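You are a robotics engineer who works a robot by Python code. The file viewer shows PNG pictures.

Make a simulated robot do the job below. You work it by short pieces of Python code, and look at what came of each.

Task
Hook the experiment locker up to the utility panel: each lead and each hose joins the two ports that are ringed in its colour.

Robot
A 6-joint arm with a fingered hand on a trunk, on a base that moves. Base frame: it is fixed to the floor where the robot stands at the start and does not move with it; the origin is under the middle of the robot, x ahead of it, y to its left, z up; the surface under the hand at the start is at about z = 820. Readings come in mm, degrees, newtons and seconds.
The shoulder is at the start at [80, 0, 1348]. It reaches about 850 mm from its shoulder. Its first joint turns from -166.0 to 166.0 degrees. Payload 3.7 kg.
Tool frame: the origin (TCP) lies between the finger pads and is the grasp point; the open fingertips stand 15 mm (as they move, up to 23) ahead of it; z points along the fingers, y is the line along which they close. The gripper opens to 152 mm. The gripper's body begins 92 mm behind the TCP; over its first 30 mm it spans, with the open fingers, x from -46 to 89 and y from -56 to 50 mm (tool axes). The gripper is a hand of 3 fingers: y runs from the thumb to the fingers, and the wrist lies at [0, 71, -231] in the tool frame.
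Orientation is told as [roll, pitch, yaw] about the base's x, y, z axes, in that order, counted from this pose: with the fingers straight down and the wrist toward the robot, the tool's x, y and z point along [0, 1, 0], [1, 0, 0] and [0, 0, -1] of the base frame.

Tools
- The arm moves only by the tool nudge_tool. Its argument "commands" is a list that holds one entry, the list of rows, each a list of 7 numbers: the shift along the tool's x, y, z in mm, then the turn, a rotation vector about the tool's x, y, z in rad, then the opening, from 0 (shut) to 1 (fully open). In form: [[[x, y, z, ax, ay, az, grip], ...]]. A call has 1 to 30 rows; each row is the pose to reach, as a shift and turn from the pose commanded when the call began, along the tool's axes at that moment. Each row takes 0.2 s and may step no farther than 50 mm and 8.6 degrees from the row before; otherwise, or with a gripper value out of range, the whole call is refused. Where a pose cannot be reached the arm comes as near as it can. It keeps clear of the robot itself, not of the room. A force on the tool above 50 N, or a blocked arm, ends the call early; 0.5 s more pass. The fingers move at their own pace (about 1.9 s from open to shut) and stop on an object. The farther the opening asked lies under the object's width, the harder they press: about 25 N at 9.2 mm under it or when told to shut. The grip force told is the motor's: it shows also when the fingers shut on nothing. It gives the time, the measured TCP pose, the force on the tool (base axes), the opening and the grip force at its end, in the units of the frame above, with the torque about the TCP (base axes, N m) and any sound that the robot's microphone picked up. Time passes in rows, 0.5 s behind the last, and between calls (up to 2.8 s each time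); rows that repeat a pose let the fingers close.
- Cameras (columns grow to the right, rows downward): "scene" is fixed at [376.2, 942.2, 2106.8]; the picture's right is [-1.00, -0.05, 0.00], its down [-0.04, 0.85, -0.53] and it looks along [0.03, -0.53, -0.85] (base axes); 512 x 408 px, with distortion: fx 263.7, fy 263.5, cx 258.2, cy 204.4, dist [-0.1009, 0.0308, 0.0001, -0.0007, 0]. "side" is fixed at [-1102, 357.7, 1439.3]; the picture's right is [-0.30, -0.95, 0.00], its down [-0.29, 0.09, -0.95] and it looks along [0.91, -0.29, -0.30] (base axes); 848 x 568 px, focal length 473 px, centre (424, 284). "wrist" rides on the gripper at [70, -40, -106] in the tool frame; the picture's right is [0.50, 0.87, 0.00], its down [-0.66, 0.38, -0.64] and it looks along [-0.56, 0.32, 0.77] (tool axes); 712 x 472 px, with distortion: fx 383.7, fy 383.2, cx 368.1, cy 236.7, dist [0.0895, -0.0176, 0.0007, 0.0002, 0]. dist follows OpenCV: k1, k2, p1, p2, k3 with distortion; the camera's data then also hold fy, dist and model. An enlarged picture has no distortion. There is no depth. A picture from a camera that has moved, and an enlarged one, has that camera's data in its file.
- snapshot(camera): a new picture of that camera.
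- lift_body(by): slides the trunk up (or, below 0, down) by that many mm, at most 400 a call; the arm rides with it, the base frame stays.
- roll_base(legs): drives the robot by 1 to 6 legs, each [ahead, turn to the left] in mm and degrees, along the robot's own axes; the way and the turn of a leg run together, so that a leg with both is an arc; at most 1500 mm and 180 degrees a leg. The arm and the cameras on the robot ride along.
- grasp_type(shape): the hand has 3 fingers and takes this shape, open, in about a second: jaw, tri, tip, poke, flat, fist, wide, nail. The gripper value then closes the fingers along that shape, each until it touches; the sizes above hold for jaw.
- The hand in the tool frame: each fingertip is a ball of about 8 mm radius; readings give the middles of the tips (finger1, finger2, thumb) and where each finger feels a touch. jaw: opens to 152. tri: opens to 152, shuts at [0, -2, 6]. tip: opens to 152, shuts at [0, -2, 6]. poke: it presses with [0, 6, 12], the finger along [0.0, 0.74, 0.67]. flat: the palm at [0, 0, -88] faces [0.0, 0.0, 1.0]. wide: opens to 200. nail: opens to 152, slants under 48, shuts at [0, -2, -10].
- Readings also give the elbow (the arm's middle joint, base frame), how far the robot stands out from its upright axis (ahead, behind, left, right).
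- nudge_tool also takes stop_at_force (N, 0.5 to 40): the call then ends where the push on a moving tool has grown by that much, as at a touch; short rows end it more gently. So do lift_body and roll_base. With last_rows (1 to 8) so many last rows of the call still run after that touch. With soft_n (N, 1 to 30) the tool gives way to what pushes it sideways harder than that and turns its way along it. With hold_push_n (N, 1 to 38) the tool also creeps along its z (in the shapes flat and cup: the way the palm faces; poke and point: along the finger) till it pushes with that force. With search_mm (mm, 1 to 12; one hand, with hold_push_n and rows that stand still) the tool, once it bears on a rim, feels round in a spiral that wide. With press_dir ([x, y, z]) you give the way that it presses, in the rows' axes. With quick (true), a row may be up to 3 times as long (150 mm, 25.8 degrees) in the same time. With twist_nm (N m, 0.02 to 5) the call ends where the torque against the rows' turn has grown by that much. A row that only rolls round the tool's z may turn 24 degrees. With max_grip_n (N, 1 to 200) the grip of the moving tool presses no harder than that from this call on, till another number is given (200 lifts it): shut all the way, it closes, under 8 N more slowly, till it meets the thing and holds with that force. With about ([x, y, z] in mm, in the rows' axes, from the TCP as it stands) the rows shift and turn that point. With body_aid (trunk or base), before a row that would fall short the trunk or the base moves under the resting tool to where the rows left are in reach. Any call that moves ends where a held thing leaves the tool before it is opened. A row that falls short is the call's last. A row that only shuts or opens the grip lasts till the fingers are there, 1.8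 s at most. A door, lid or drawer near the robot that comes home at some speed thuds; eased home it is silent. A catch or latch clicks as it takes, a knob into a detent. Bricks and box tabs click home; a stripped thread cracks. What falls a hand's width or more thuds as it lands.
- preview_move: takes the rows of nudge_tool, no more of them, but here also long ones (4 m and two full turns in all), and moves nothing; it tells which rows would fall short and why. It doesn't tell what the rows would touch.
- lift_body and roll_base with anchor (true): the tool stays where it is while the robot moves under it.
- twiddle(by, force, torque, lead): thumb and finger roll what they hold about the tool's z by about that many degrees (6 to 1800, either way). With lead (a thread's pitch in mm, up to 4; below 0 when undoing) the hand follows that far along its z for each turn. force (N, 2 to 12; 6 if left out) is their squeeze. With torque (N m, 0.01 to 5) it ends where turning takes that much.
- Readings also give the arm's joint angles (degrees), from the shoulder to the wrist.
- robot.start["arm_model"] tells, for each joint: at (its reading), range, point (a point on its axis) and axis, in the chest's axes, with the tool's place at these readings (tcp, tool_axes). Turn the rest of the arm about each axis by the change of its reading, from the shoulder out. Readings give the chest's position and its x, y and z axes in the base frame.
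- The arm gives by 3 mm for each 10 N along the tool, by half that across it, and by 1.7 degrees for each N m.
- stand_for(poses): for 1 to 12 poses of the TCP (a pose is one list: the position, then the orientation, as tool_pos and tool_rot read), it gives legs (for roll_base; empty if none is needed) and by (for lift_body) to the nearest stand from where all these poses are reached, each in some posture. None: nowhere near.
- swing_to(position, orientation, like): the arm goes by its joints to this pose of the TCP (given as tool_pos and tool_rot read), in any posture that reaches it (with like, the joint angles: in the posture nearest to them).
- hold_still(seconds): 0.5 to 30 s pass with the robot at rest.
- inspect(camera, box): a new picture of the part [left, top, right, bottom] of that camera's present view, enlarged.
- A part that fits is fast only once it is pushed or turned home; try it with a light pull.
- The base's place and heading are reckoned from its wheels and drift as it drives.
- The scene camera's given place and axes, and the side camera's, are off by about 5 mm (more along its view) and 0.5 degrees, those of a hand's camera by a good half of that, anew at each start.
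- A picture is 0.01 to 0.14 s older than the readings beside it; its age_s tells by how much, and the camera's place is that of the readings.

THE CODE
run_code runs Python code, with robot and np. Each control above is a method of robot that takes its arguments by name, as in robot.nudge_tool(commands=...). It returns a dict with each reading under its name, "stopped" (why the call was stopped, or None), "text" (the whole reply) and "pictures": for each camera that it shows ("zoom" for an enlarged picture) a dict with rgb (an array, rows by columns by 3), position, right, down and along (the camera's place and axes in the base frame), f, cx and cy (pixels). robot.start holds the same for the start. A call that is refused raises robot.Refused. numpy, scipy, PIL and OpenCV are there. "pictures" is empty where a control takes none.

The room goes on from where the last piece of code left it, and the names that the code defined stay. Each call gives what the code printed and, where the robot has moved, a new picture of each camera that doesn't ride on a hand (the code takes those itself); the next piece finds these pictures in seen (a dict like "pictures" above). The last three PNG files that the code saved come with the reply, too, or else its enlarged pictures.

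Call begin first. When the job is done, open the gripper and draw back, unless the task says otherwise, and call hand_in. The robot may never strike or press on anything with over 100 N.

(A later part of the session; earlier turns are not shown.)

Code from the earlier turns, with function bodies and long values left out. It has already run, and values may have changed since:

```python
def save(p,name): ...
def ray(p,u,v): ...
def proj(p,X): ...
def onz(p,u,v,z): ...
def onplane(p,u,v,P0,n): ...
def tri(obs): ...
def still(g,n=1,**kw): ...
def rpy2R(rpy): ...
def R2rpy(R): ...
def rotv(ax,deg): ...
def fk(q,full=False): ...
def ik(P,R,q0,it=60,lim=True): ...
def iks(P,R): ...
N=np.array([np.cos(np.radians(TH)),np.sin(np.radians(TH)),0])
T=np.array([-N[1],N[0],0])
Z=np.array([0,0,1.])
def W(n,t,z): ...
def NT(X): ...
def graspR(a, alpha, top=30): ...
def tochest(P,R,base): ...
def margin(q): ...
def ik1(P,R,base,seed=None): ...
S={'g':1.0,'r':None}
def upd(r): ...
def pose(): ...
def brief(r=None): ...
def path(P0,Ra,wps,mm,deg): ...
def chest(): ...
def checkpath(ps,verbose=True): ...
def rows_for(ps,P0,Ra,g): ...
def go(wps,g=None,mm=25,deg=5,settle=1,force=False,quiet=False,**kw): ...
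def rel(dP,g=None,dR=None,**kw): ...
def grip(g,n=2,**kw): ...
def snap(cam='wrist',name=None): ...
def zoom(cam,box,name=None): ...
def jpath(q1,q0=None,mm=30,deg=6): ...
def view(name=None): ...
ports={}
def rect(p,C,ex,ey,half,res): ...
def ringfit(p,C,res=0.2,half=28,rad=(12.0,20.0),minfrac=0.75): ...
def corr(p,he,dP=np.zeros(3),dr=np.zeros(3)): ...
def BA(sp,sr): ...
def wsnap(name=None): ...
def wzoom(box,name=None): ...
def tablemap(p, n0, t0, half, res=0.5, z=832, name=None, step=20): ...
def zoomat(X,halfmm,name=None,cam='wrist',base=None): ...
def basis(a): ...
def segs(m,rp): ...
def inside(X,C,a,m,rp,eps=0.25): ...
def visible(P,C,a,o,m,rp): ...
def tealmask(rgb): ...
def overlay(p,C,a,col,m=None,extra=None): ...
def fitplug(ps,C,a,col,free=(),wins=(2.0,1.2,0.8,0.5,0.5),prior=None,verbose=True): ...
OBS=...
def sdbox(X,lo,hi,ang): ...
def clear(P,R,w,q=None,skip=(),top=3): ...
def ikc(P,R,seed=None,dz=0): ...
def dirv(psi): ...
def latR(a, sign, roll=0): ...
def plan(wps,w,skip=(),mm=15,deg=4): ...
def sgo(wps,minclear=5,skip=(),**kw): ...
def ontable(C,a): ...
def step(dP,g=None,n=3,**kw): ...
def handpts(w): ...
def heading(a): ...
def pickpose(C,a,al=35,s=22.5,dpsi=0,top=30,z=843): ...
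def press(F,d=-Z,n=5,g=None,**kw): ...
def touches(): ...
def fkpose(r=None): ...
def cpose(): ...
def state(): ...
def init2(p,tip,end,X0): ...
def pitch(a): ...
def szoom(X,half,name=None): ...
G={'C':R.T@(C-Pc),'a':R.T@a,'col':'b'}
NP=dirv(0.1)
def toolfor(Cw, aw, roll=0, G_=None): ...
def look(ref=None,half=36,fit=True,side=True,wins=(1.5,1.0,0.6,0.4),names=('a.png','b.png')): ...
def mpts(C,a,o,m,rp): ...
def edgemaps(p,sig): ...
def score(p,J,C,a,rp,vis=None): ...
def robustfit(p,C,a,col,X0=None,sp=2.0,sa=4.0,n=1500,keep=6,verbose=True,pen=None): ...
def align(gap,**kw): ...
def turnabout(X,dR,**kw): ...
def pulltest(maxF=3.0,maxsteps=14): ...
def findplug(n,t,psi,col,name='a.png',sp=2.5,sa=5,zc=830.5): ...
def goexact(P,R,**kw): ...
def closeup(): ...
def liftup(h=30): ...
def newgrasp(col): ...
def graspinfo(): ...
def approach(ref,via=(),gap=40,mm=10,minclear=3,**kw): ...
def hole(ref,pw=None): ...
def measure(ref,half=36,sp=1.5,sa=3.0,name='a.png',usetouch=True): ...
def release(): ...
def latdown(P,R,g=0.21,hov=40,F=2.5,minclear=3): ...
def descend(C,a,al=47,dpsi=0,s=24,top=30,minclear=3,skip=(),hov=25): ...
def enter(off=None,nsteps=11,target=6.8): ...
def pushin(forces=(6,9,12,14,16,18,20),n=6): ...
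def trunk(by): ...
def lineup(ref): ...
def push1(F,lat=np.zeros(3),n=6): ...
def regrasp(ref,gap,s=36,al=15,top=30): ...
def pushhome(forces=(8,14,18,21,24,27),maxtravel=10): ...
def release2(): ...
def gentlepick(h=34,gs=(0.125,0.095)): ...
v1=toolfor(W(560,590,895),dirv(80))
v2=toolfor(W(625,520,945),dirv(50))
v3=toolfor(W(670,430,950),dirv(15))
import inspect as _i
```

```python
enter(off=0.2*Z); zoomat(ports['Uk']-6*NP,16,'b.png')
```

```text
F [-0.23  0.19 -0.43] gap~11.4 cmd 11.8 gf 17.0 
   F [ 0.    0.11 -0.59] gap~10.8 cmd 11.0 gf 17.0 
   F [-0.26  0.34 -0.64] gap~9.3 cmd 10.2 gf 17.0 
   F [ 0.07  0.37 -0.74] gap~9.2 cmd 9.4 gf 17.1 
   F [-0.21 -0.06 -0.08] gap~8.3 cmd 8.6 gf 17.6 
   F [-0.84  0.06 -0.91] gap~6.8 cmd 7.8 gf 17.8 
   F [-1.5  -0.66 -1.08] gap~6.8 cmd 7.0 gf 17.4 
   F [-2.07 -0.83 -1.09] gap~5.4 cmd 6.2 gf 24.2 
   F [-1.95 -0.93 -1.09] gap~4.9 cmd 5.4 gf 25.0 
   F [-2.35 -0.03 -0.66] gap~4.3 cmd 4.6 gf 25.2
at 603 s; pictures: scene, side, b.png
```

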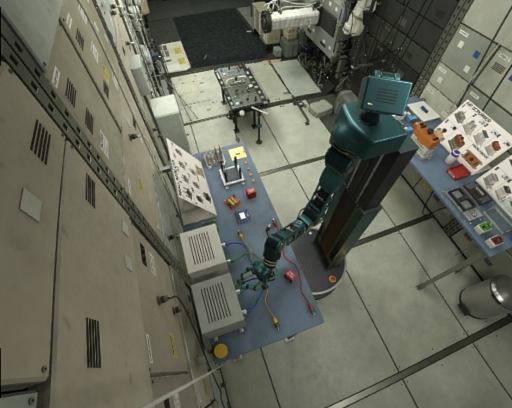

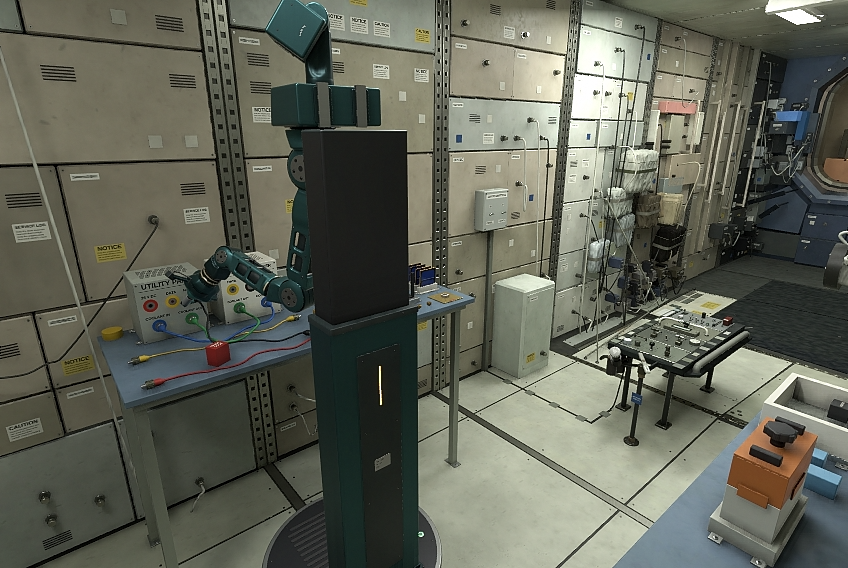

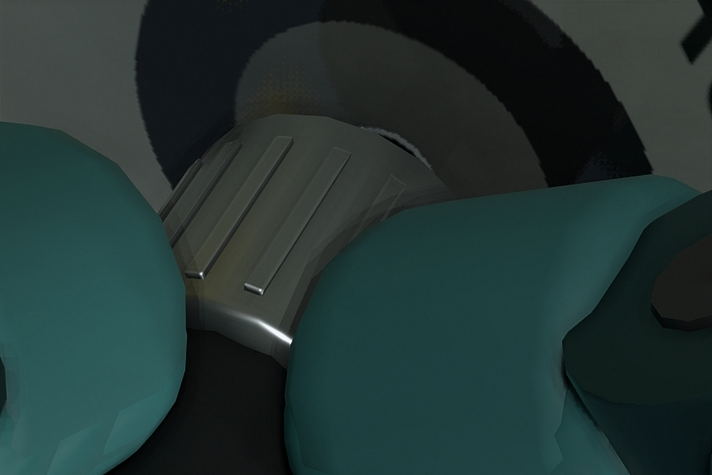

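```python
ok=pushin(); print(ok); brief(); zoomat(ports['Uk']-6*NP,20,'b.png')
```

```text
push 6 F [-4.63 -0.35 -0.24] gap~5.0 gf 25.5 heard None 
   push 9 F [-7.05 -0.81 -0.17] gap~2.4 gf 24.1 heard None 
   push 12 F [-11.    -0.98   0.3 ] gap~0.3 gf 25.2 heard None 
   push 14 F [-13.35  -0.74   0.97] gap~-0.1 gf 25.0 heard None 
   push 16 F [-15.02  -0.54   0.59] gap~-0.4 gf 24.6 heard None 
   push 18 F [-16.55  -0.39   1.61] gap~-2.2 gf 24.7 heard None 
   push 20 F [-14.07  -1.84   5.53] gap~-10.1 gf 19.0 heard None 
   fingers sliding
False
t 615.0 NT [691.2  395.25 960.7 ] rot [55.0, -25.1, -50.3] F [-14.07  -1.84   5.53] Tq [-0.03  0.21 -0.05] w 20.0 gf 19.0 q [-23.3, 10.7, 0.0, 101.9, 21.6, -69.7, 63.4] stop None
    touch : [None, [-13.2, 2.0, 12.6], [-5.4, -13.8, 11.7]]
at 615 s; pictures: scene, side, b.png
```

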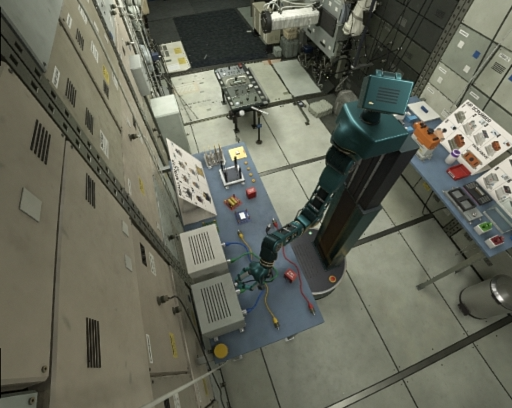

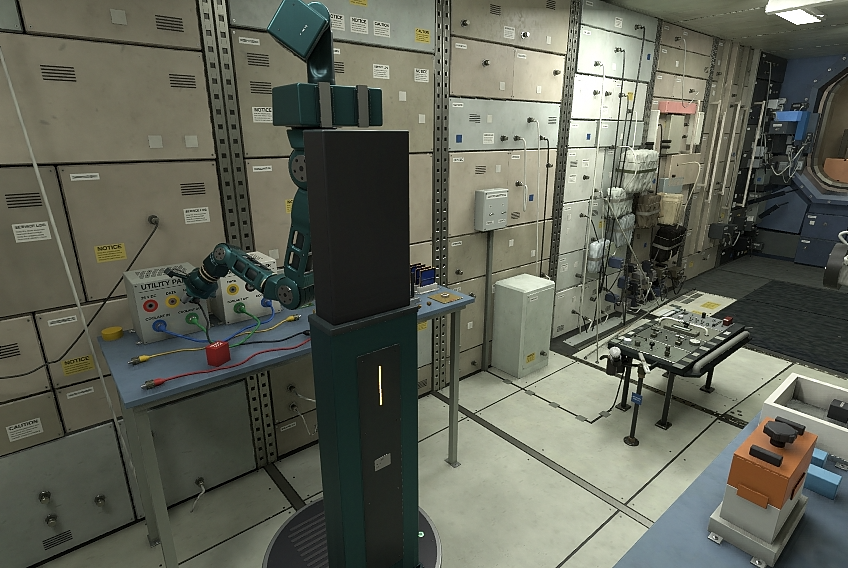

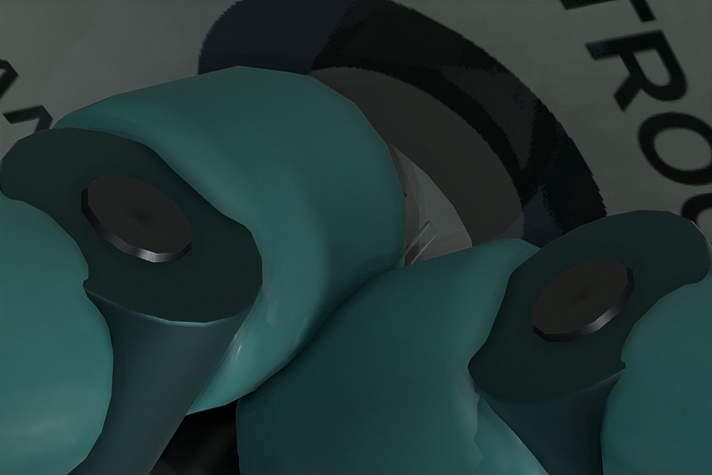

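```python
r=step(-1.5*NP,g=0.17,n=4); brief()
r=step(-3*NP+1*Z,g=0.215,n=4); brief()
r=step(-5*NP+2*Z,g=0.24,n=4); brief()
r=rel(-6*NP+5*Z,mm=4,settle=1,stop_at_force=6)
zoomat(ports['Uk']-16*NP,36,'a.png'); zoomat(ports['Uk']-20*NP,45,'c.png',cam='scene')
```

```text
t 616.3 NT [692.42 395.08 957.4 ] rot [55.0, -25.2, -50.3] F [-6.93 -1.89  1.9 ] Tq [ 0.01 -0.05 -0.04] w 25.1 gf 0.1 q [-23.3, 10.5, 0.0, 101.4, 21.6, -68.9, 63.1] stop None
    touch : [[16.1, 11.4, 10.0], None, None]
t 617.5 NT [686.02 395.51 954.4 ] rot [54.8, -25.2, -49.8] F [-11.74  -0.44  -4.17] Tq [ 0.01 -0.13 -0.02] w 30.9 gf 0.1 q [-23.6, 9.8, 0.0, 102.1, 21.5, -69.2, 63.4] stop None
    touch : [[22.9, 14.9, 12.1], None, None]
t 618.8 NT [681.04 397.09 955.8 ] rot [54.9, -25.3, -49.9] F [-12.49  -0.52  -4.07] Tq [ 0.01 -0.16  0.01] w 35.9 gf 0.1 q [-24.0, 9.1, 0.0, 103.3, 21.2, -69.5, 63.8] stop None
    touch : [[28.7, 16.9, 12.9], None, None]
t 619.9 NT [678.85 395.93 962.4 ] rot [55.0, -25.2, -50.2] F [-6.35 -0.24 -2.1 ] Tq [ 0.01 -0.07 -0.01] w 34.0 gf 0.1 q [-24.2, 8.9, 0.0, 105.1, 20.8, -70.6, 64.7] stop None
    touch : [[25.1, 18.9, 17.4], None, None]
at 620 s; pictures: scene, side, a.png, c.png
```

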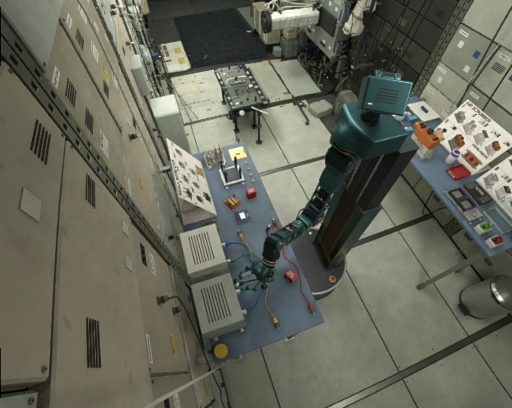

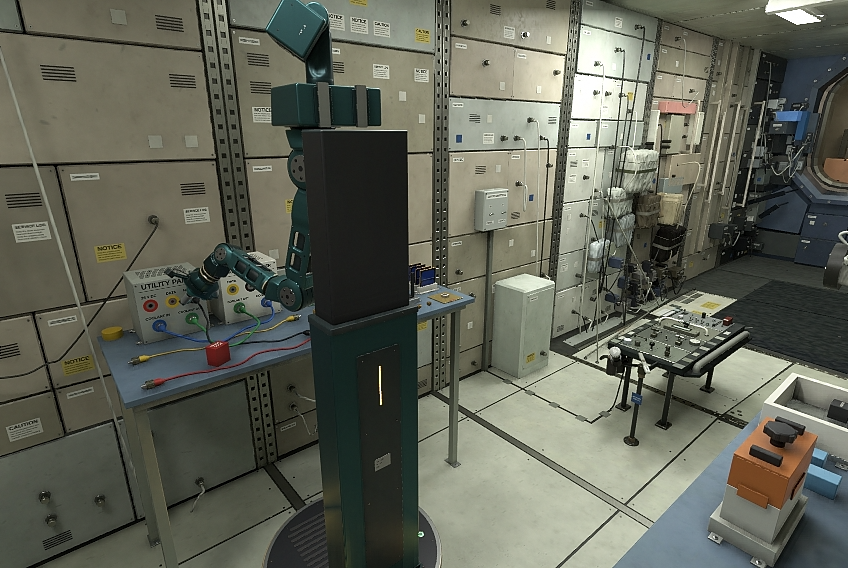

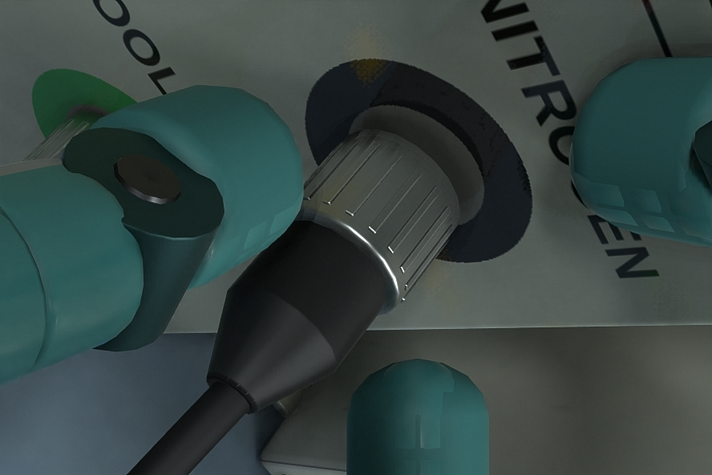

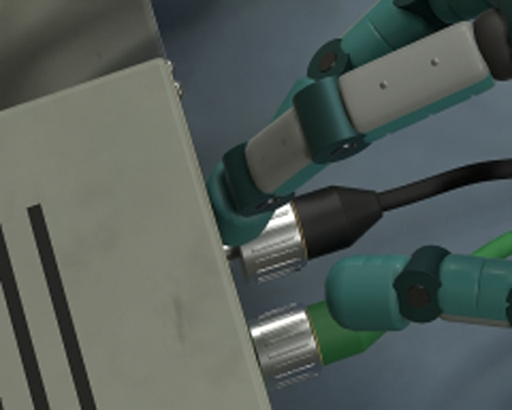

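```python
r=rel(-8*NP+2*Z,mm=4,settle=2); brief()
G['C']=pose()[1].T@(ports['Uk']-4*NP-cpose()[0]); G['a']=pose()[1].T@NP
C,a,H=measure('Uk',usetouch=False)
print(NT(C),heading(a),pitch(a))
```

```text
t 621.1 NT [674.06 395.82 965.4 ] rot [55.1, -25.1, -50.3] F [-0.39 -0.26 -0.01] Tq [-0.02  0.01  0.02] w 34.1 gf 0.2 q [-24.7, 8.1, 0.0, 106.9, 20.3, -71.3, 65.4] stop None
t 621.1 NT [674.06 395.82 965.4 ] rot [55.1, -25.1, -50.3] F [-0.39 -0.26 -0.01] Tq [-0.02  0.01  0.02] w 34.1 gf 0.2 q [-24.7, 8.1, 0.0, 106.9, 20.3, -71.3, 65.4] stop None
   in hand [-4.03 -0.46 40.98] [0.5  0.31 0.81] changed [-2.34  1.07  1.43] 4.7 deg heading -0.2 pitch 4.7
   ring off [-1.42 -1.1   0.37] radii [12.21 20.27] frac 0.79
   tip-hole (n,t,z) [ 8.47 -1.02 -1.52] collar gap 2.1
[705.44 393.9  941.15] -0.1521699017858063 4.7179245254174615
at 621 s; pictures: scene, side, a.png
```

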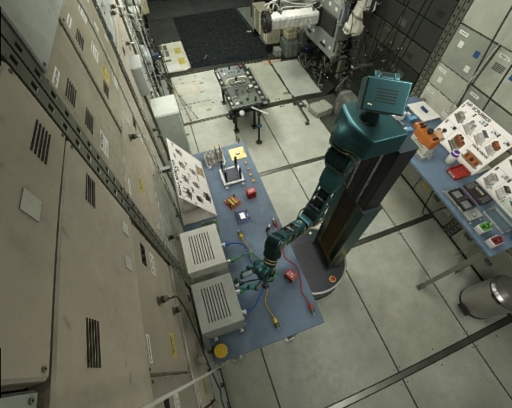

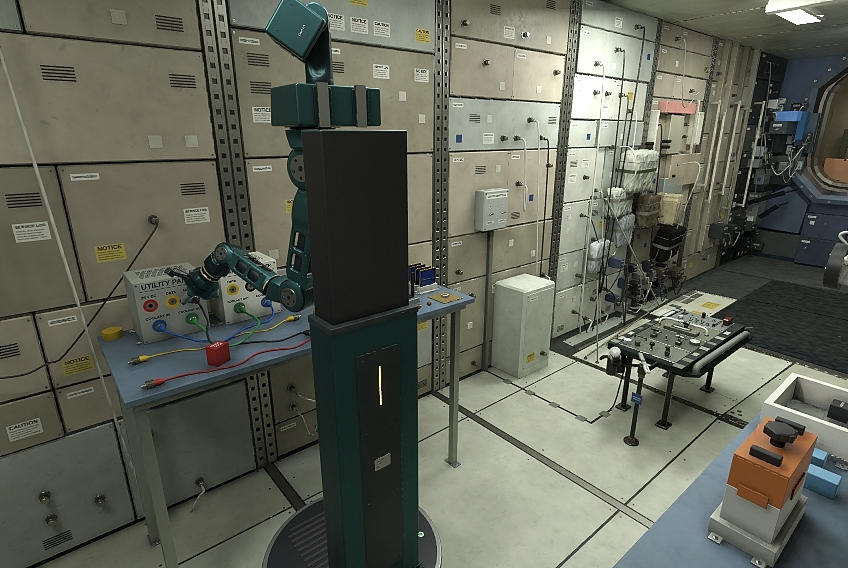

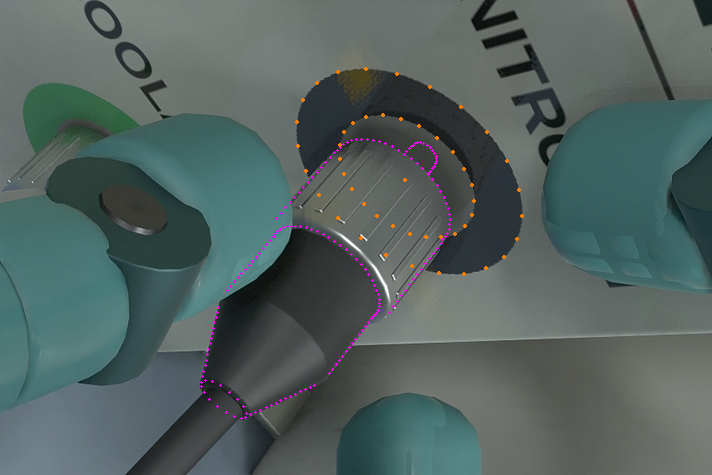

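```python
regrasp('Uk',3.5); zoomat(ports['Uk']-25*NP,40,'a.png')
```

```text
t 622.4 NT [666.44 395.66 966.  ] rot [55.1, -25.2, -50.0] F [ 0.02 -0.18  0.09] Tq [-0.02  0.01  0.02] w 33.7 gf 0.2 q [-25.1, 6.9, 0.0, 108.4, 20.0, -71.5, 66.0] stop None
   tips [[21.6, 13.6, 6.8], [-23.0, 13.1, 7.4], [-0.3, -26.4, 7.0]]
path: rows 7 margin 37.3 err 0.0 end q [-29.  -0.   0. 104.  15. -46.  59.]
  clearance [(17.1, 'U', 'f12', 0), (66.6, 'L', 'f22', 6), (97.8, 'cube', 'palm', 6), (123.3, 'table', 'f21', 0)]
t 624.8 NT [662.41 395.56 955.4 ] rot [72.7, -28.5, -59.6] F [-0.01 -0.27  0.02] Tq [ 0.03 -0.01 -0.01] w 33.7 gf 0.1 q [-29.0, -0.5, 0.0, 103.0, 15.0, -44.6, 59.7] stop None
   ring off [-0.78  0.15 -0.09] 0.8111111111111111
t 626.2 NT [664.53 395.46 943.9 ] rot [72.8, -29.1, -59.4] F [-0.16  0.4   0.29] Tq [-0.02  0.03 -0.05] w 33.7 gf 0.1 q [-28.8, -0.5, 0.0, 100.5, 16.0, -42.3, 57.8] stop None
   cam-pose [664.94 396.3  944.04] tips [[21.6, 13.6, 6.8], [-23.0, 13.1, 7.4], [-0.3, -26.4, 7.0]] touch(world) []
at 626 s; pictures: scene, side, a.png
```

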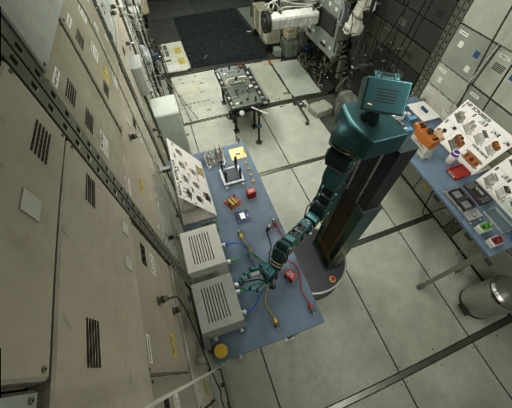

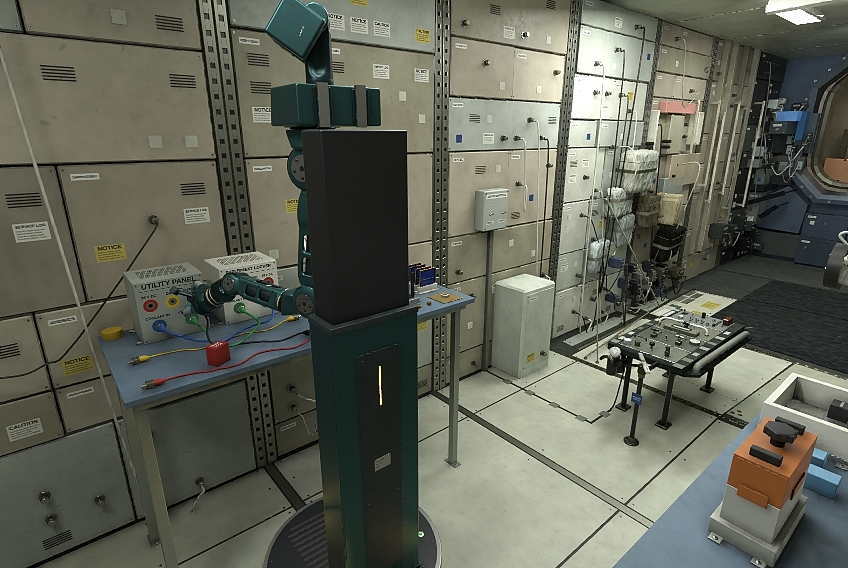

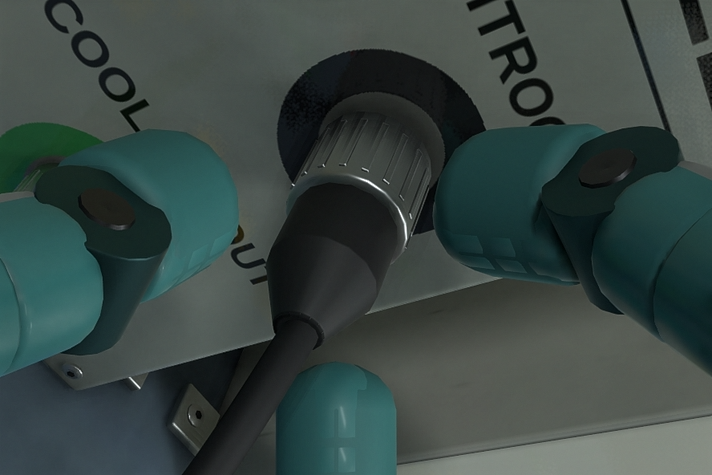

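```python
grip(0.12,3); grip(0.0,3); state(); zoomat(ports['Uk']-25*NP,40,'a.png')
ok=pushhome(); print(ok); brief(); zoomat(ports['Uk']-25*NP,40,'b.png')
```

```text
t 627.7 NT [664.47 395.59 943.7 ] rot [72.8, -29.1, -59.4] F [-0.35  0.06 -0.11] Tq [0.01 0.03 0.02] w 17.4 gf 0.0 q [-28.8, -0.6, 0.0, 100.5, 16.0, -42.3, 57.8] stop None
   tips [[16.5, 9.4, 5.6], [-15.4, 8.8, 7.2], [0.1, -18.0, 6.8]]
t 628.8 NT [663.04 394.98 944.3 ] rot [72.6, -29.0, -59.3] F [-1.77 -0.32 -0.01] Tq [-0.02  0.04  0.01] w 10.8 gf 7.9 q [-28.9, -0.7, 0.0, 100.6, 15.9, -42.4, 58.0] stop None
    touch : [[7.2, 3.6, 8.7], [-9.6, 5.8, 14.2], [-1.4, -7.6, 9.9]]
   tips [[10.5, 6.6, 6.2], [-11.0, 7.2, 6.2], [-0.5, -12.0, 5.8]]
   cam-pose [662.55 396.08 944.35] tips [[10.5, 6.6, 6.2], [-11.0, 7.2, 6.2], [-0.5, -12.0, 5.8]] touch(world) [[673.1, 396.6, 949.8], [674.9, 386.3, 935.4], [670.8, 402.0, 936.9]]
   push 8 F [-7.27 -0.2  -0.05] TCP [663.81 395.85 944.23] gf 20.7 heard None 
   push 14 F [-12.    -1.71   0.27] TCP [664.09 395.9  944.11] gf 24.8 heard None 
   push 18 F [-17.38  -1.33   0.94] TCP [663.4  393.43 945.18] gf 25.0 heard None 
   push 21 F [-16.7   -1.4    0.67] TCP [665.98 394.98 945.13] gf 25.2 heard snap 
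True
t 633.9 NT [667.54 395.97 943.8 ] rot [72.5, -29.0, -59.3] F [-16.7   -1.4    0.67] Tq [ 0.01  0.05 -0.13] w 11.4 gf 25.2 q [-28.2, 0.4, 0.0, 99.4, 16.7, -42.8, 57.2] stop None
    touch : [[7.1, 5.0, 9.6], [-11.1, 4.9, 14.0], [-0.7, -8.0, 9.5]]
    heard : snap
at 634 s; pictures: scene, side, a.png, b.png
```

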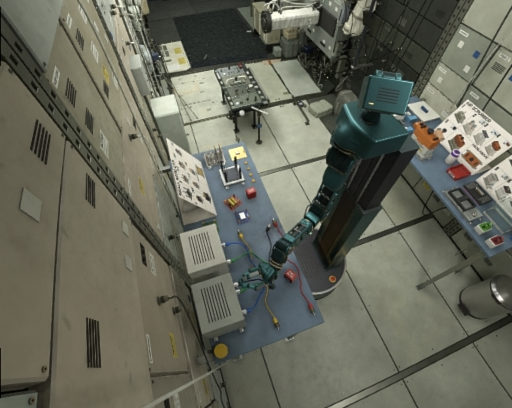

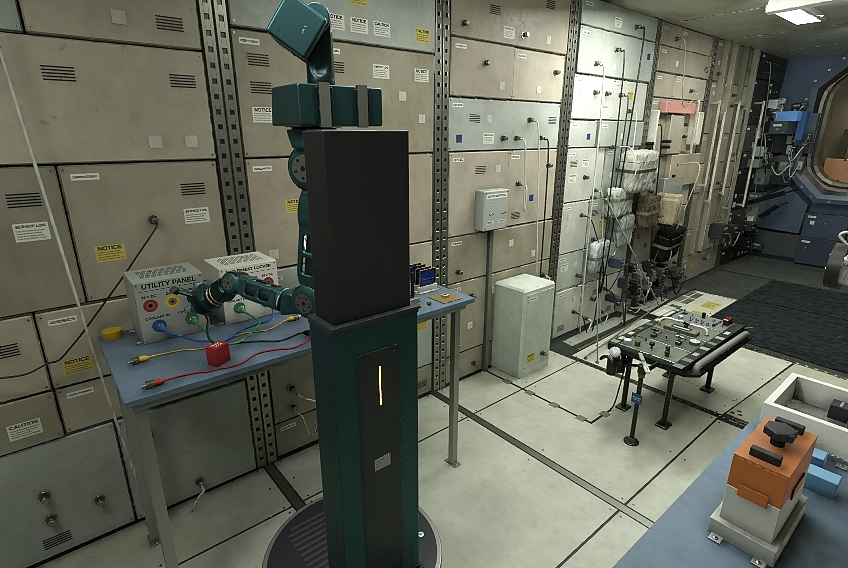

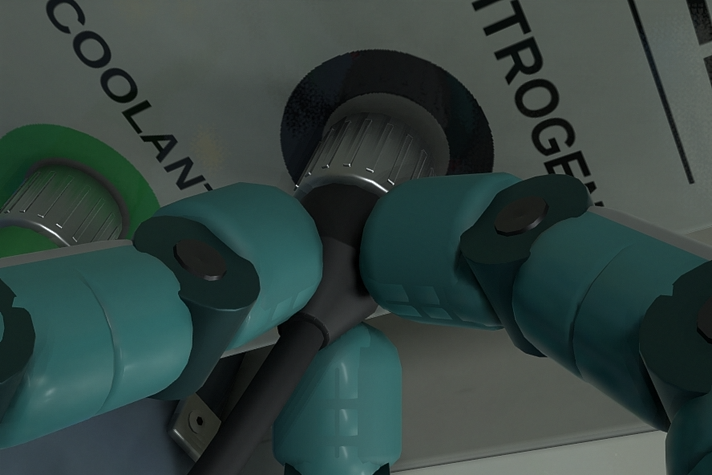

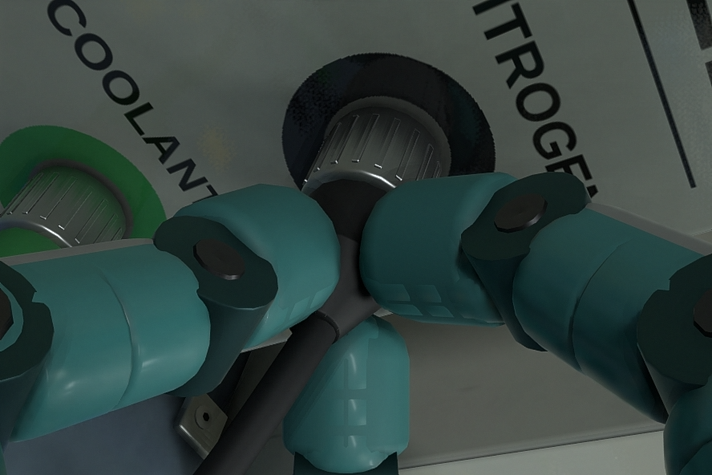

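```python
pulltest(maxF=2.0,maxsteps=9); release2()
zoomat(ports['Uk']-20*NP,45,'c.png',cam='scene'); zoom('scene',[220,200,340,350],'a.png'); zoom('side',[100,255,340,405],'b.png')
```

```text
pull: F [-14.41  -0.99   1.24] n 665.9  
   pull: F [-10.29  -0.6    0.43] n 665.9  
   pull: F [-5.44 -0.81 -0.09] n 666.5  
   pull: F [-1.4  -0.16 -0.05] n 666.6  
   pull: F [0.3 0.1 2. ] n 666.9  
   pull: F [ 2.56 -0.37  1.98] n 666.8  
t 641.2 NT [665.18 395.2  945.8 ] rot [72.8, -29.0, -59.4] F [-0.11 -0.09 -0.02] Tq [ 0.05 -0.    0.  ] w 36.1 gf 0.0 q [-28.6, -0.5, 0.0, 100.7, 16.2, -42.6, 57.6] stop None
t 642.8 NT [663.02 394.67 966.1 ] rot [72.8, -29.0, -59.3] F [-1.09  0.23 -0.2 ] Tq [0.   0.01 0.02] w 36.1 gf 0.0 q [-28.8, -0.6, 0.0, 105.4, 14.7, -47.1, 59.6] stop None
t 644.5 NT [ 641.22  394.63 1008.6 ] rot [72.8, -29.0, -59.4] F [ 0.32  0.52 -0.4 ] Tq [-0.02  0.01  0.04] w 36.1 gf 0.1 q [-30.8, -2.2, 0.0, 116.1, 11.0, -55.5, 64.5] stop None
at 645 s; pictures: scene, side, c.png, a.png, b.png
```

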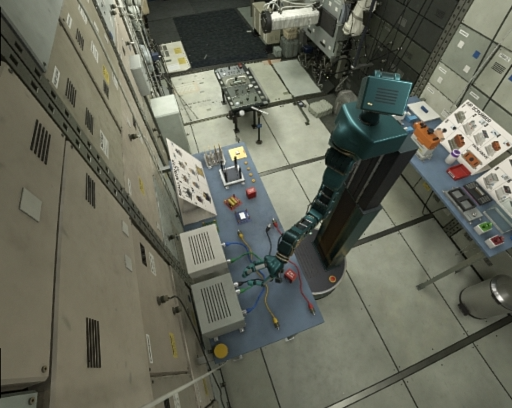

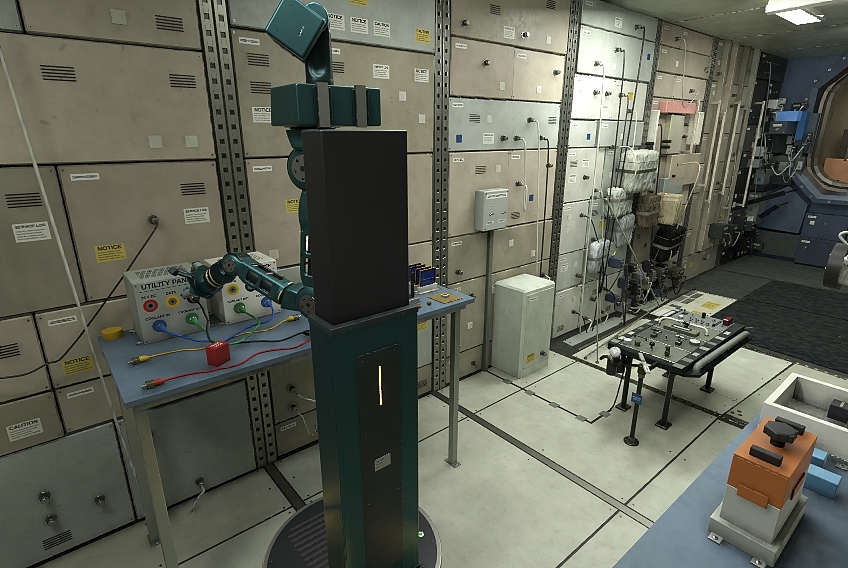

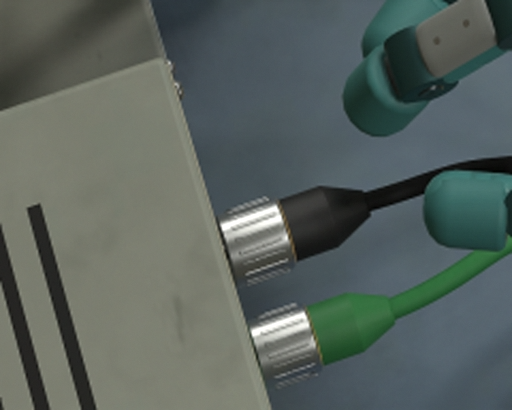

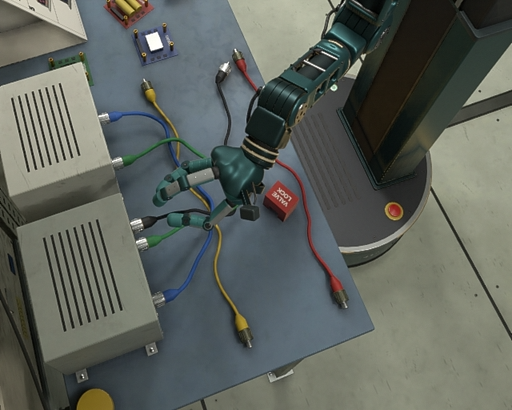

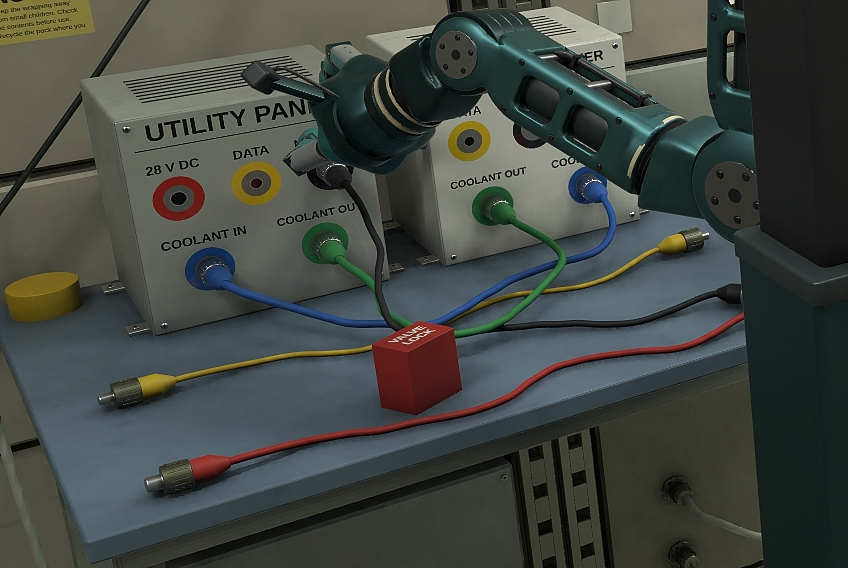

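```python
print(OBS)
R=graspR(dirv(-100),50,30); P=W(440,150,930)
for dz in (0,-30,-50):
    print(dz,ikc(P,R,dz=dz), ikc(W(432,127,843),graspR(dirv(-115),47,30),dz=dz))
P0,R0_=pose()
e,out=plan([(P0+20*Z-40*NP,R0_),(W(520,260,1000),graspR(dirv(-40),45,30)),(P,R)],76)
```

```text
{'U': ((709, 358, 800), (872, 558, 1013), 0), 'L': ((709.5, 108, 800), (872, 308, 1013), 0), 'wall': ((885, -900, 0), (1200, 1500, 2500), 0), 'radio': ((512, -27, 800), (590, 52, 855), 0), 'comp': ((690, -18, 800), (770, 62, 855), 0), 'batt': ((525, -150, 800), (625, -45, 855), 0), 'cube2': ((425, -140, 800), (485, -82, 870), 0), 'poster': ((680, -420, 800), (870, -42, 1080), 0), 'puck': ((780, 575, 800), (850, 650, 850), 0), 'cube': ((411, 391, 800), (457, 443, 868), 27)}
0 (array([-22.62,  -8.42,   0.  , 129.96, -30.37, -96.98, 158.93]), np.float64(0.0004231046813865152)) (array([-18.34,  -7.6 ,   0.  , 108.2 , -36.08, -85.97, 172.  ]), np.float64(19.36148129968654))
-30 (array([ -22.62,   -5.77,    0.  ,  134.75,  -31.05, -103.37,  155.07]), np.float64(0.0002604952551561504)) (array([-18.33,  -7.11,   0.  , 114.26, -35.99, -91.26, 172.  ]), np.float64(4.466741657435682))
-50 (array([ -22.62,   -3.55,    0.  ,  137.69,  -31.8 , -107.78,  152.28]), np.float64(0.00017266287671693792)) (array([-18.33,  -6.42,   0.  , 118.02, -36.13, -94.86, 170.54]), np.float64(0.024967506730324183))
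path: rows 32 margin 5.7 err 0.0 end q [-23.  -8.   0. 130. -30. -97. 159.]
  clearance [(72.2, 'U', 'f12', 0), (83.2, 'table', 'f22', 31), (86.4, 'L', 'f22', 0), (115.0, 'radio', 'th2', 31)]
at 645 s; pictures: none, as the robot has not moved
```

```python
sgo([(P0+20*Z-40*NP,R0_),(W(520,260,1000),graspR(dirv(-40),45,30)),(P,R)],g=0.5,mm=20,deg=5,settle=2)
trunk(-50)
pw=wsnap('a.png'); tablemap(pw,470,130,(130,120),0.4,z=828,name='b.png')
```

```text
path: rows 32 margin 5.7 err 0.0 end q [-23.  -8.   0. 130. -30. -97. 159.]
  clearance [(66.4, 'U', 'f12', 0), (88.3, 'table', 'f22', 31), (92.0, 'L', 'f22', 0), (118.3, 'radio', 'th2', 31)]
t 650.2 NT [442.33 149.27 929.8 ] rot [36.0, -18.6, -143.7] F [-0.53  0.12 -0.24] Tq [0. 0. 0.] w 75.2 gf 0.1 q [-22.5, -8.6, 0.0, 129.0, -30.1, -95.7, 159.2] stop None
t 651.7 NT [441.71 149.09 930.2 ] rot [36.1, -18.5, -143.6] F [ 0.67  0.05 -0.6 ] Tq [ 0.04  0.02 -0.02] w 75.2 gf 0.0 q [-22.5, -3.9, 0.0, 136.9, -31.4, -106.5, 152.6] stop None
   chest [26.8, 223.6, 1319.2]
at 652 s; pictures: scene, side, a.png, b.png
```

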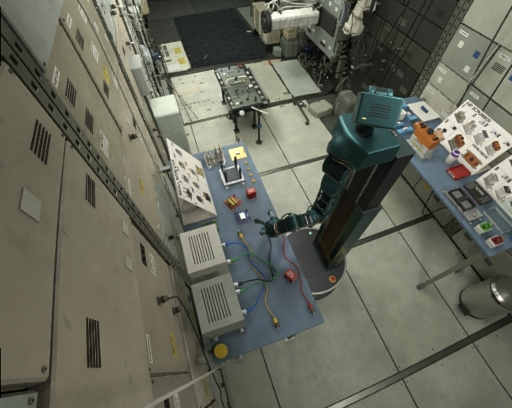

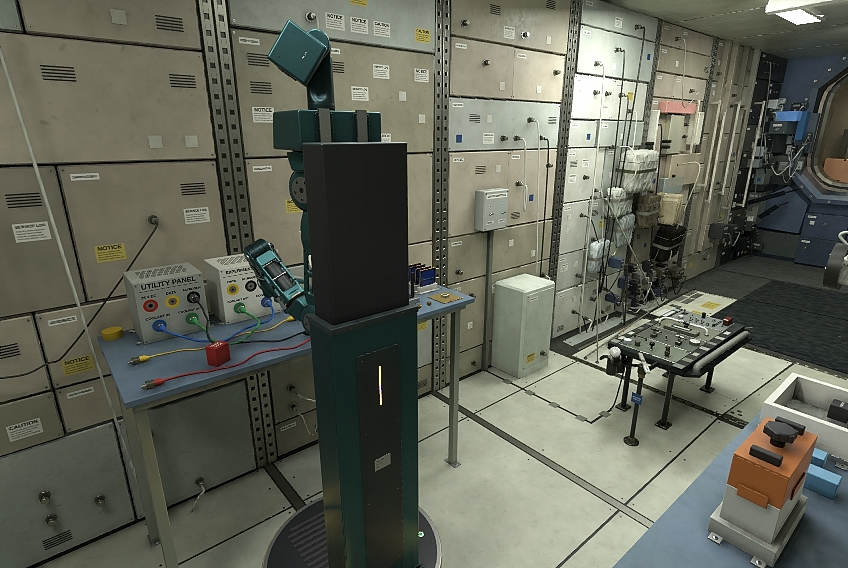

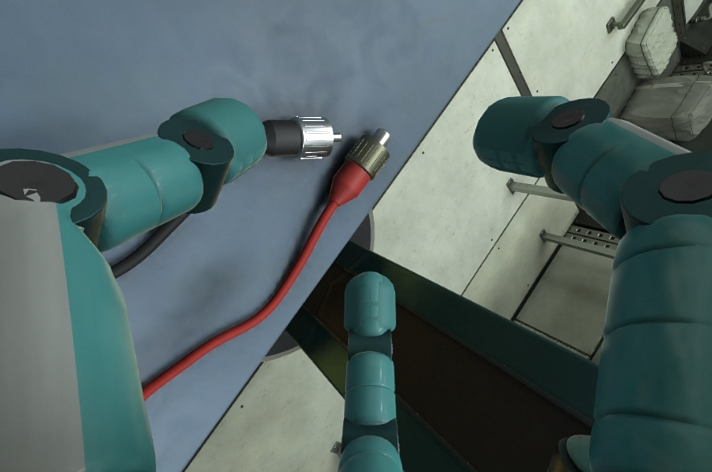

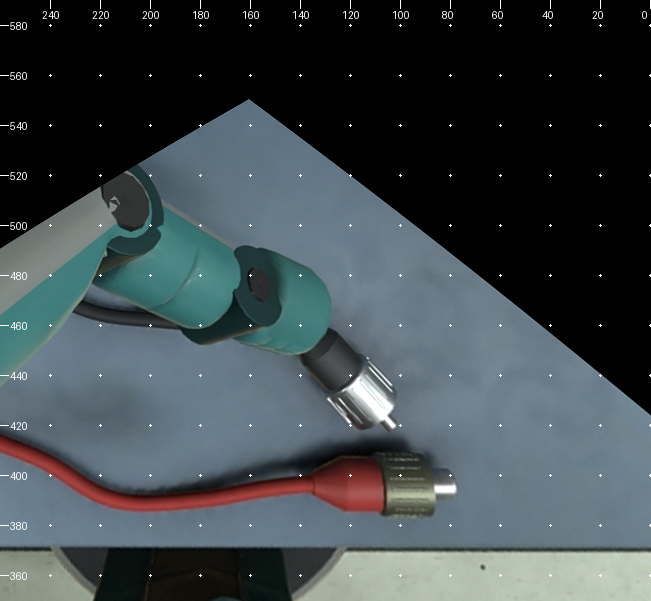

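```python
rel(25*N+0*T,mm=10,settle=2)
Ck,ak,_=findplug(426,109,-130,'k')
zoom('scene',[225,215,305,305],'b.png')
for sgn in (90,-90):
  for dz in (0,30):
    R=graspR(dirv(heading(ak)+sgn),84,-30); print(sgn,dz,ikc(W(441,127,838),R,dz=dz))
R=graspR(dirv(-70+90),84,-30); print(ikc(W(500,140,838),R))
```

```text
t 652.7 NT [466.15 150.32 929.9 ] rot [36.1, -18.7, -143.9] F [ 0.07  0.32 -0.01] Tq [0. 0. 0.] w 75.2 gf 0.0 q [-20.4, -0.3, 0.0, 132.6, -30.3, -105.1, 151.5] stop None
plug k [426.48 110.59 830.5 ] heading -137.5 pitch -0.6
90 0 (array([ 20.85, -17.71,   0.  , 133.9 ,  19.69, -77.39, 146.24]), np.float64(0.00011449368855798833))
90 30 (array([ 20.85, -19.17,   0.  , 128.19,  20.39, -70.65, 143.69]), np.float64(0.0001884112615936898))
-90 0 (array([  -1.24,   16.15,    0.  ,  116.19,  -49.77, -115.  ,  -62.34]), np.float64(307.44558657733546))
-90 30 (array([   3.83,   11.33,    0.  ,  113.72,  -33.21, -115.  ,  -48.47]), np.float64(268.3984854096113))
(array([  24.89,    3.82,    0.  ,  112.92,   48.55, -115.  ,   94.84]), np.float64(4.298982313025976))
at 653 s; pictures: scene, side, a.png, b.png
```

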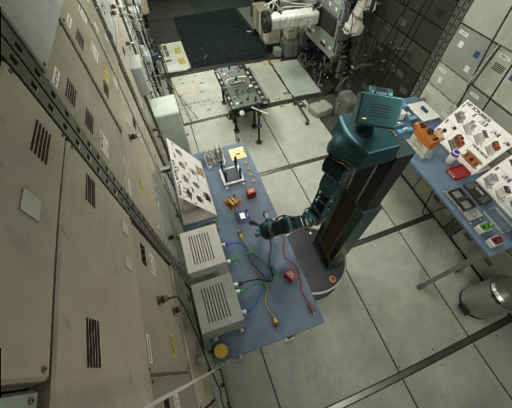

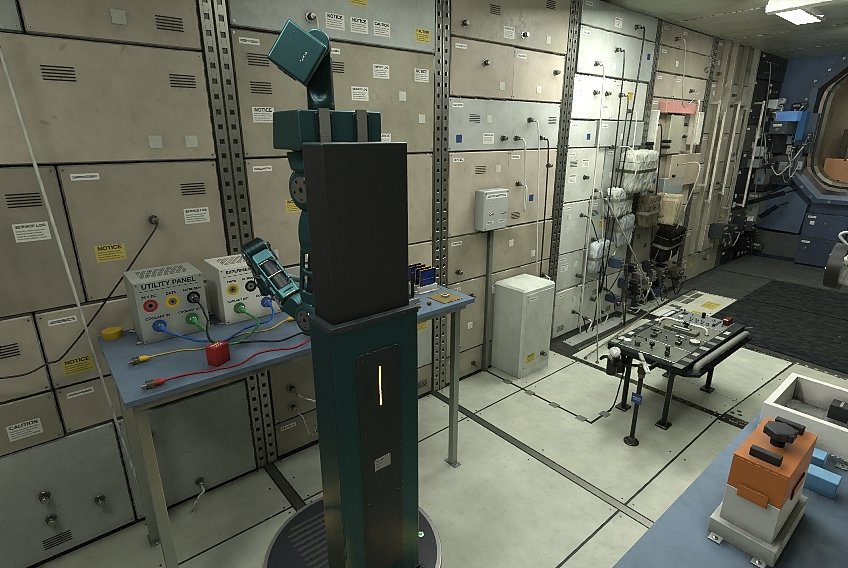

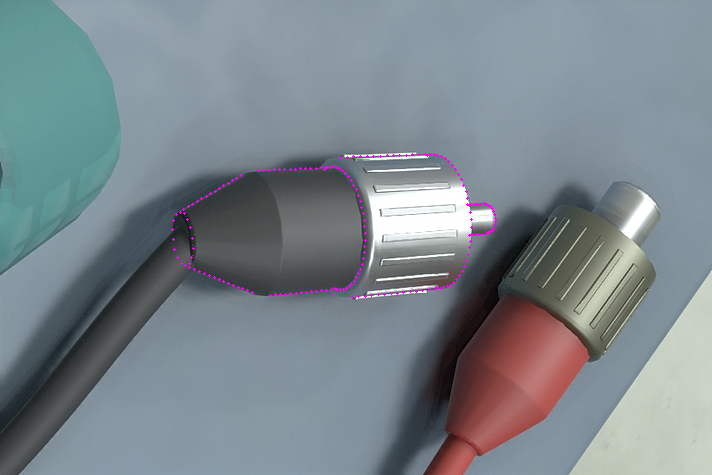

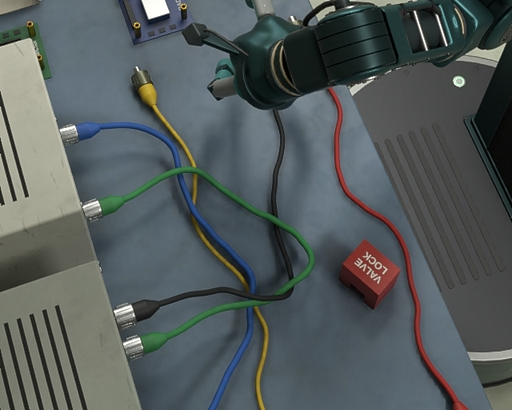

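```python
af=dirv(heading(ak)+90); R=graspR(af,84,-30); P=Ck-21*ak+6.5*af; P[2]=838
latdown(P,R)
zoomat(Ck-20*ak,45,'a.png')
```

```text
t 654.3 NT [465.8  150.25 929.8 ] rot [36.1, -18.5, -143.7] F [-0.07  0.1  -0.15] Tq [0. 0. 0.] w 32.3 gf 0.1 q [-20.4, -0.3, 0.0, 132.6, -30.3, -105.1, 151.6] stop None
   tips [[19.9, 11.7, 6.3], [-20.6, 11.3, 6.6], [0.2, -23.6, 6.3]]
path: rows 13 margin 5.5 err 0.0 end q [ 22. -16.   0. 133.  21. -78. 145.]
  clearance [(71.7, 'radio', 'th1', 12), (135.5, 'batt', 'cam', 12), (139.8, 'cube2', 'f10', 12), (152.0, 'L', 'cam', 0)]
t 660.0 NT [446.46 120.53 842.3 ] rot [5.1, 2.8, -145.7] F [-0.63 -0.5   0.1 ] Tq [ 0.01 -0.04  0.  ] w 32.8 gf 0.1 q [22.0, -16.2, 0.0, 132.9, 20.0, -78.4, 145.7] stop None
t 661.8 NT [447.13 120.58 837.1 ] rot [5.0, 2.6, -145.7] F [-0.22  0.08  1.21] Tq [0.04 0.   0.01] w 32.7 gf 0.1 q [22.0, -16.5, 0.0, 132.0, 20.2, -77.4, 145.3] stop None
    touch : [[14.4, 12.3, 6.7], [-20.0, 10.6, 14.3], None]
   cam-pose [446.18 120.85 838.31] tips [[21.4, 11.8, 5.9], [-21.4, 12.3, 5.9], [0.2, -23.6, 6.3]] touch(world) [[437.6, 103.7, 832.3], [432.6, 137.0, 821.9], None]
at 662 s; pictures: scene, side, a.png
```

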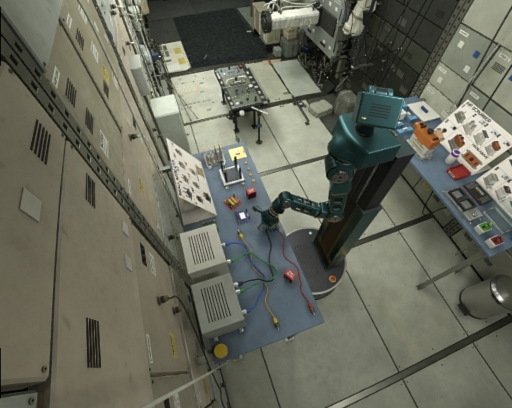

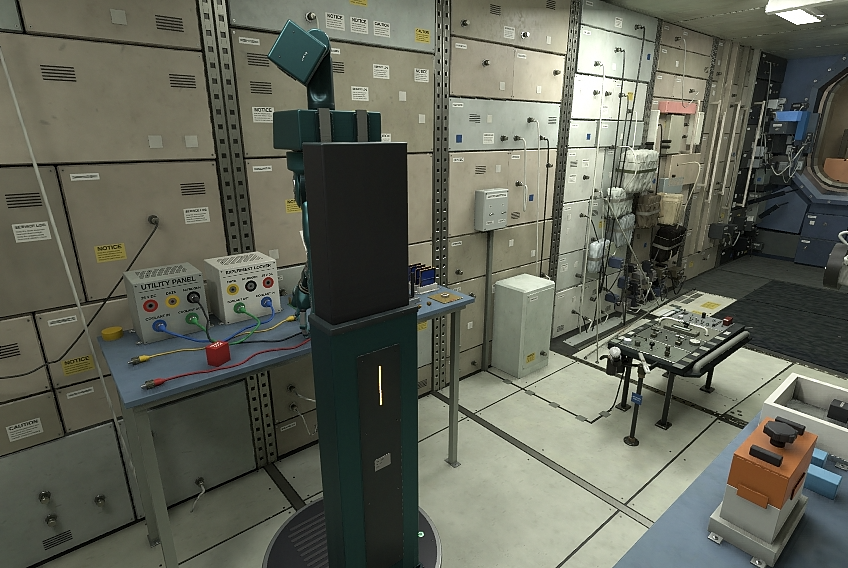

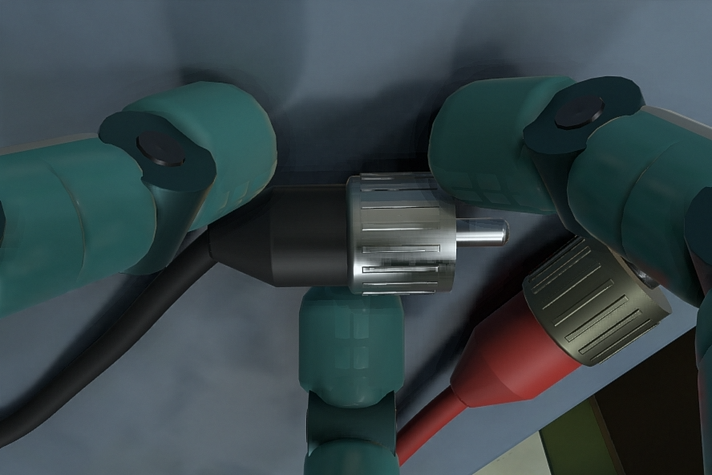

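```python
grip(0.03,4); state()
r=rel([0,0,22],mm=4,settle=2); state()
zoomat(cpose()[0]-5*Z,50,'a.png')
R2=graspR(dirv(5),84,-30); P2=W(492,143,860)
sgo([(P2,R2)],mm=8,deg=3,settle=2,stop_at_force=6); state(); zoomat(cpose()[0]-5*Z,50,'b.png')
```

```text
t 663.5 NT [447.33 120.28 836.9 ] rot [5.2, 2.6, -145.6] F [-0.12 -0.09  1.9 ] Tq [-0.01  0.01  0.01] w 23.2 gf 22.3 q [22.0, -16.5, 0.0, 132.0, 20.1, -77.4, 145.2] stop None
    touch : [[8.0, 8.2, 4.2], [-14.9, 8.3, 5.7], [-1.6, -8.1, 2.2]]
   tips [[13.1, 7.5, 3.5], [-18.7, 10.7, 5.6], [0.1, -12.3, 2.4]]
   cam-pose [446.33 120.22 838.  ] tips [[13.1, 7.5, 3.5], [-18.7, 10.7, 5.6], [0.1, -12.3, 2.4]] touch(world) [[440.3, 110.3, 834.2], [435.5, 132.5, 830.6], [454.0, 123.3, 836.0]]
t 665.3 NT [446.61 120.36 858.4 ] rot [5.2, 2.6, -145.6] F [-0.11  0.39 -0.43] Tq [-0.01 -0.04  0.  ] w 21.9 gf 24.6 q [21.9, -15.1, 0.0, 135.8, 19.8, -82.2, 147.1] stop None
    touch : [[4.3, 7.2, 3.1], [-17.0, 10.3, 5.9], [-2.2, -5.3, 2.7]]
   cam-pose [445.2  120.89 858.4 ] tips [[9.3, 6.2, 2.1], [-20.3, 11.8, 7.3], [-0.3, -9.8, 1.6]] touch(world) [[439.3, 114.9, 855.4], [432.0, 134.8, 850.5], [450.1, 124.0, 855.8]]
path: rows 14 margin 5.1 err 0.0 end q [  25.    0.    0.  122.   47. -110.  109.]
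  clearance [(23.0, 'table', 'f22', 0), (42.8, 'radio', 'f11', 9), (124.6, 'L', 'cam', 13), (130.6, 'batt', 'f10', 7)]
t 669.5 NT [491.7  143.88 862.  ] rot [5.6, 3.0, -92.8] F [ 0.1  -0.21 -0.1 ] Tq [-0.   -0.01  0.  ] w 21.9 gf 24.8 q [24.8, -0.4, 0.0, 122.0, 46.4, -109.1, 108.1] stop None
    touch : [[4.4, 8.0, 3.0], [-15.7, 10.6, 6.1], [-1.4, -6.1, 2.1]]
   cam-pose [491.35 144.01 860.24] tips [[9.3, 6.2, 2.1], [-20.3, 11.8, 7.3], [-0.3, -9.8, 1.6]] touch(world) [[492.3, 134.9, 857.3], [473.4, 141.1, 852.1], [492.9, 150.1, 858.3]]
at 670 s; pictures: scene, side, a.png, b.png
```

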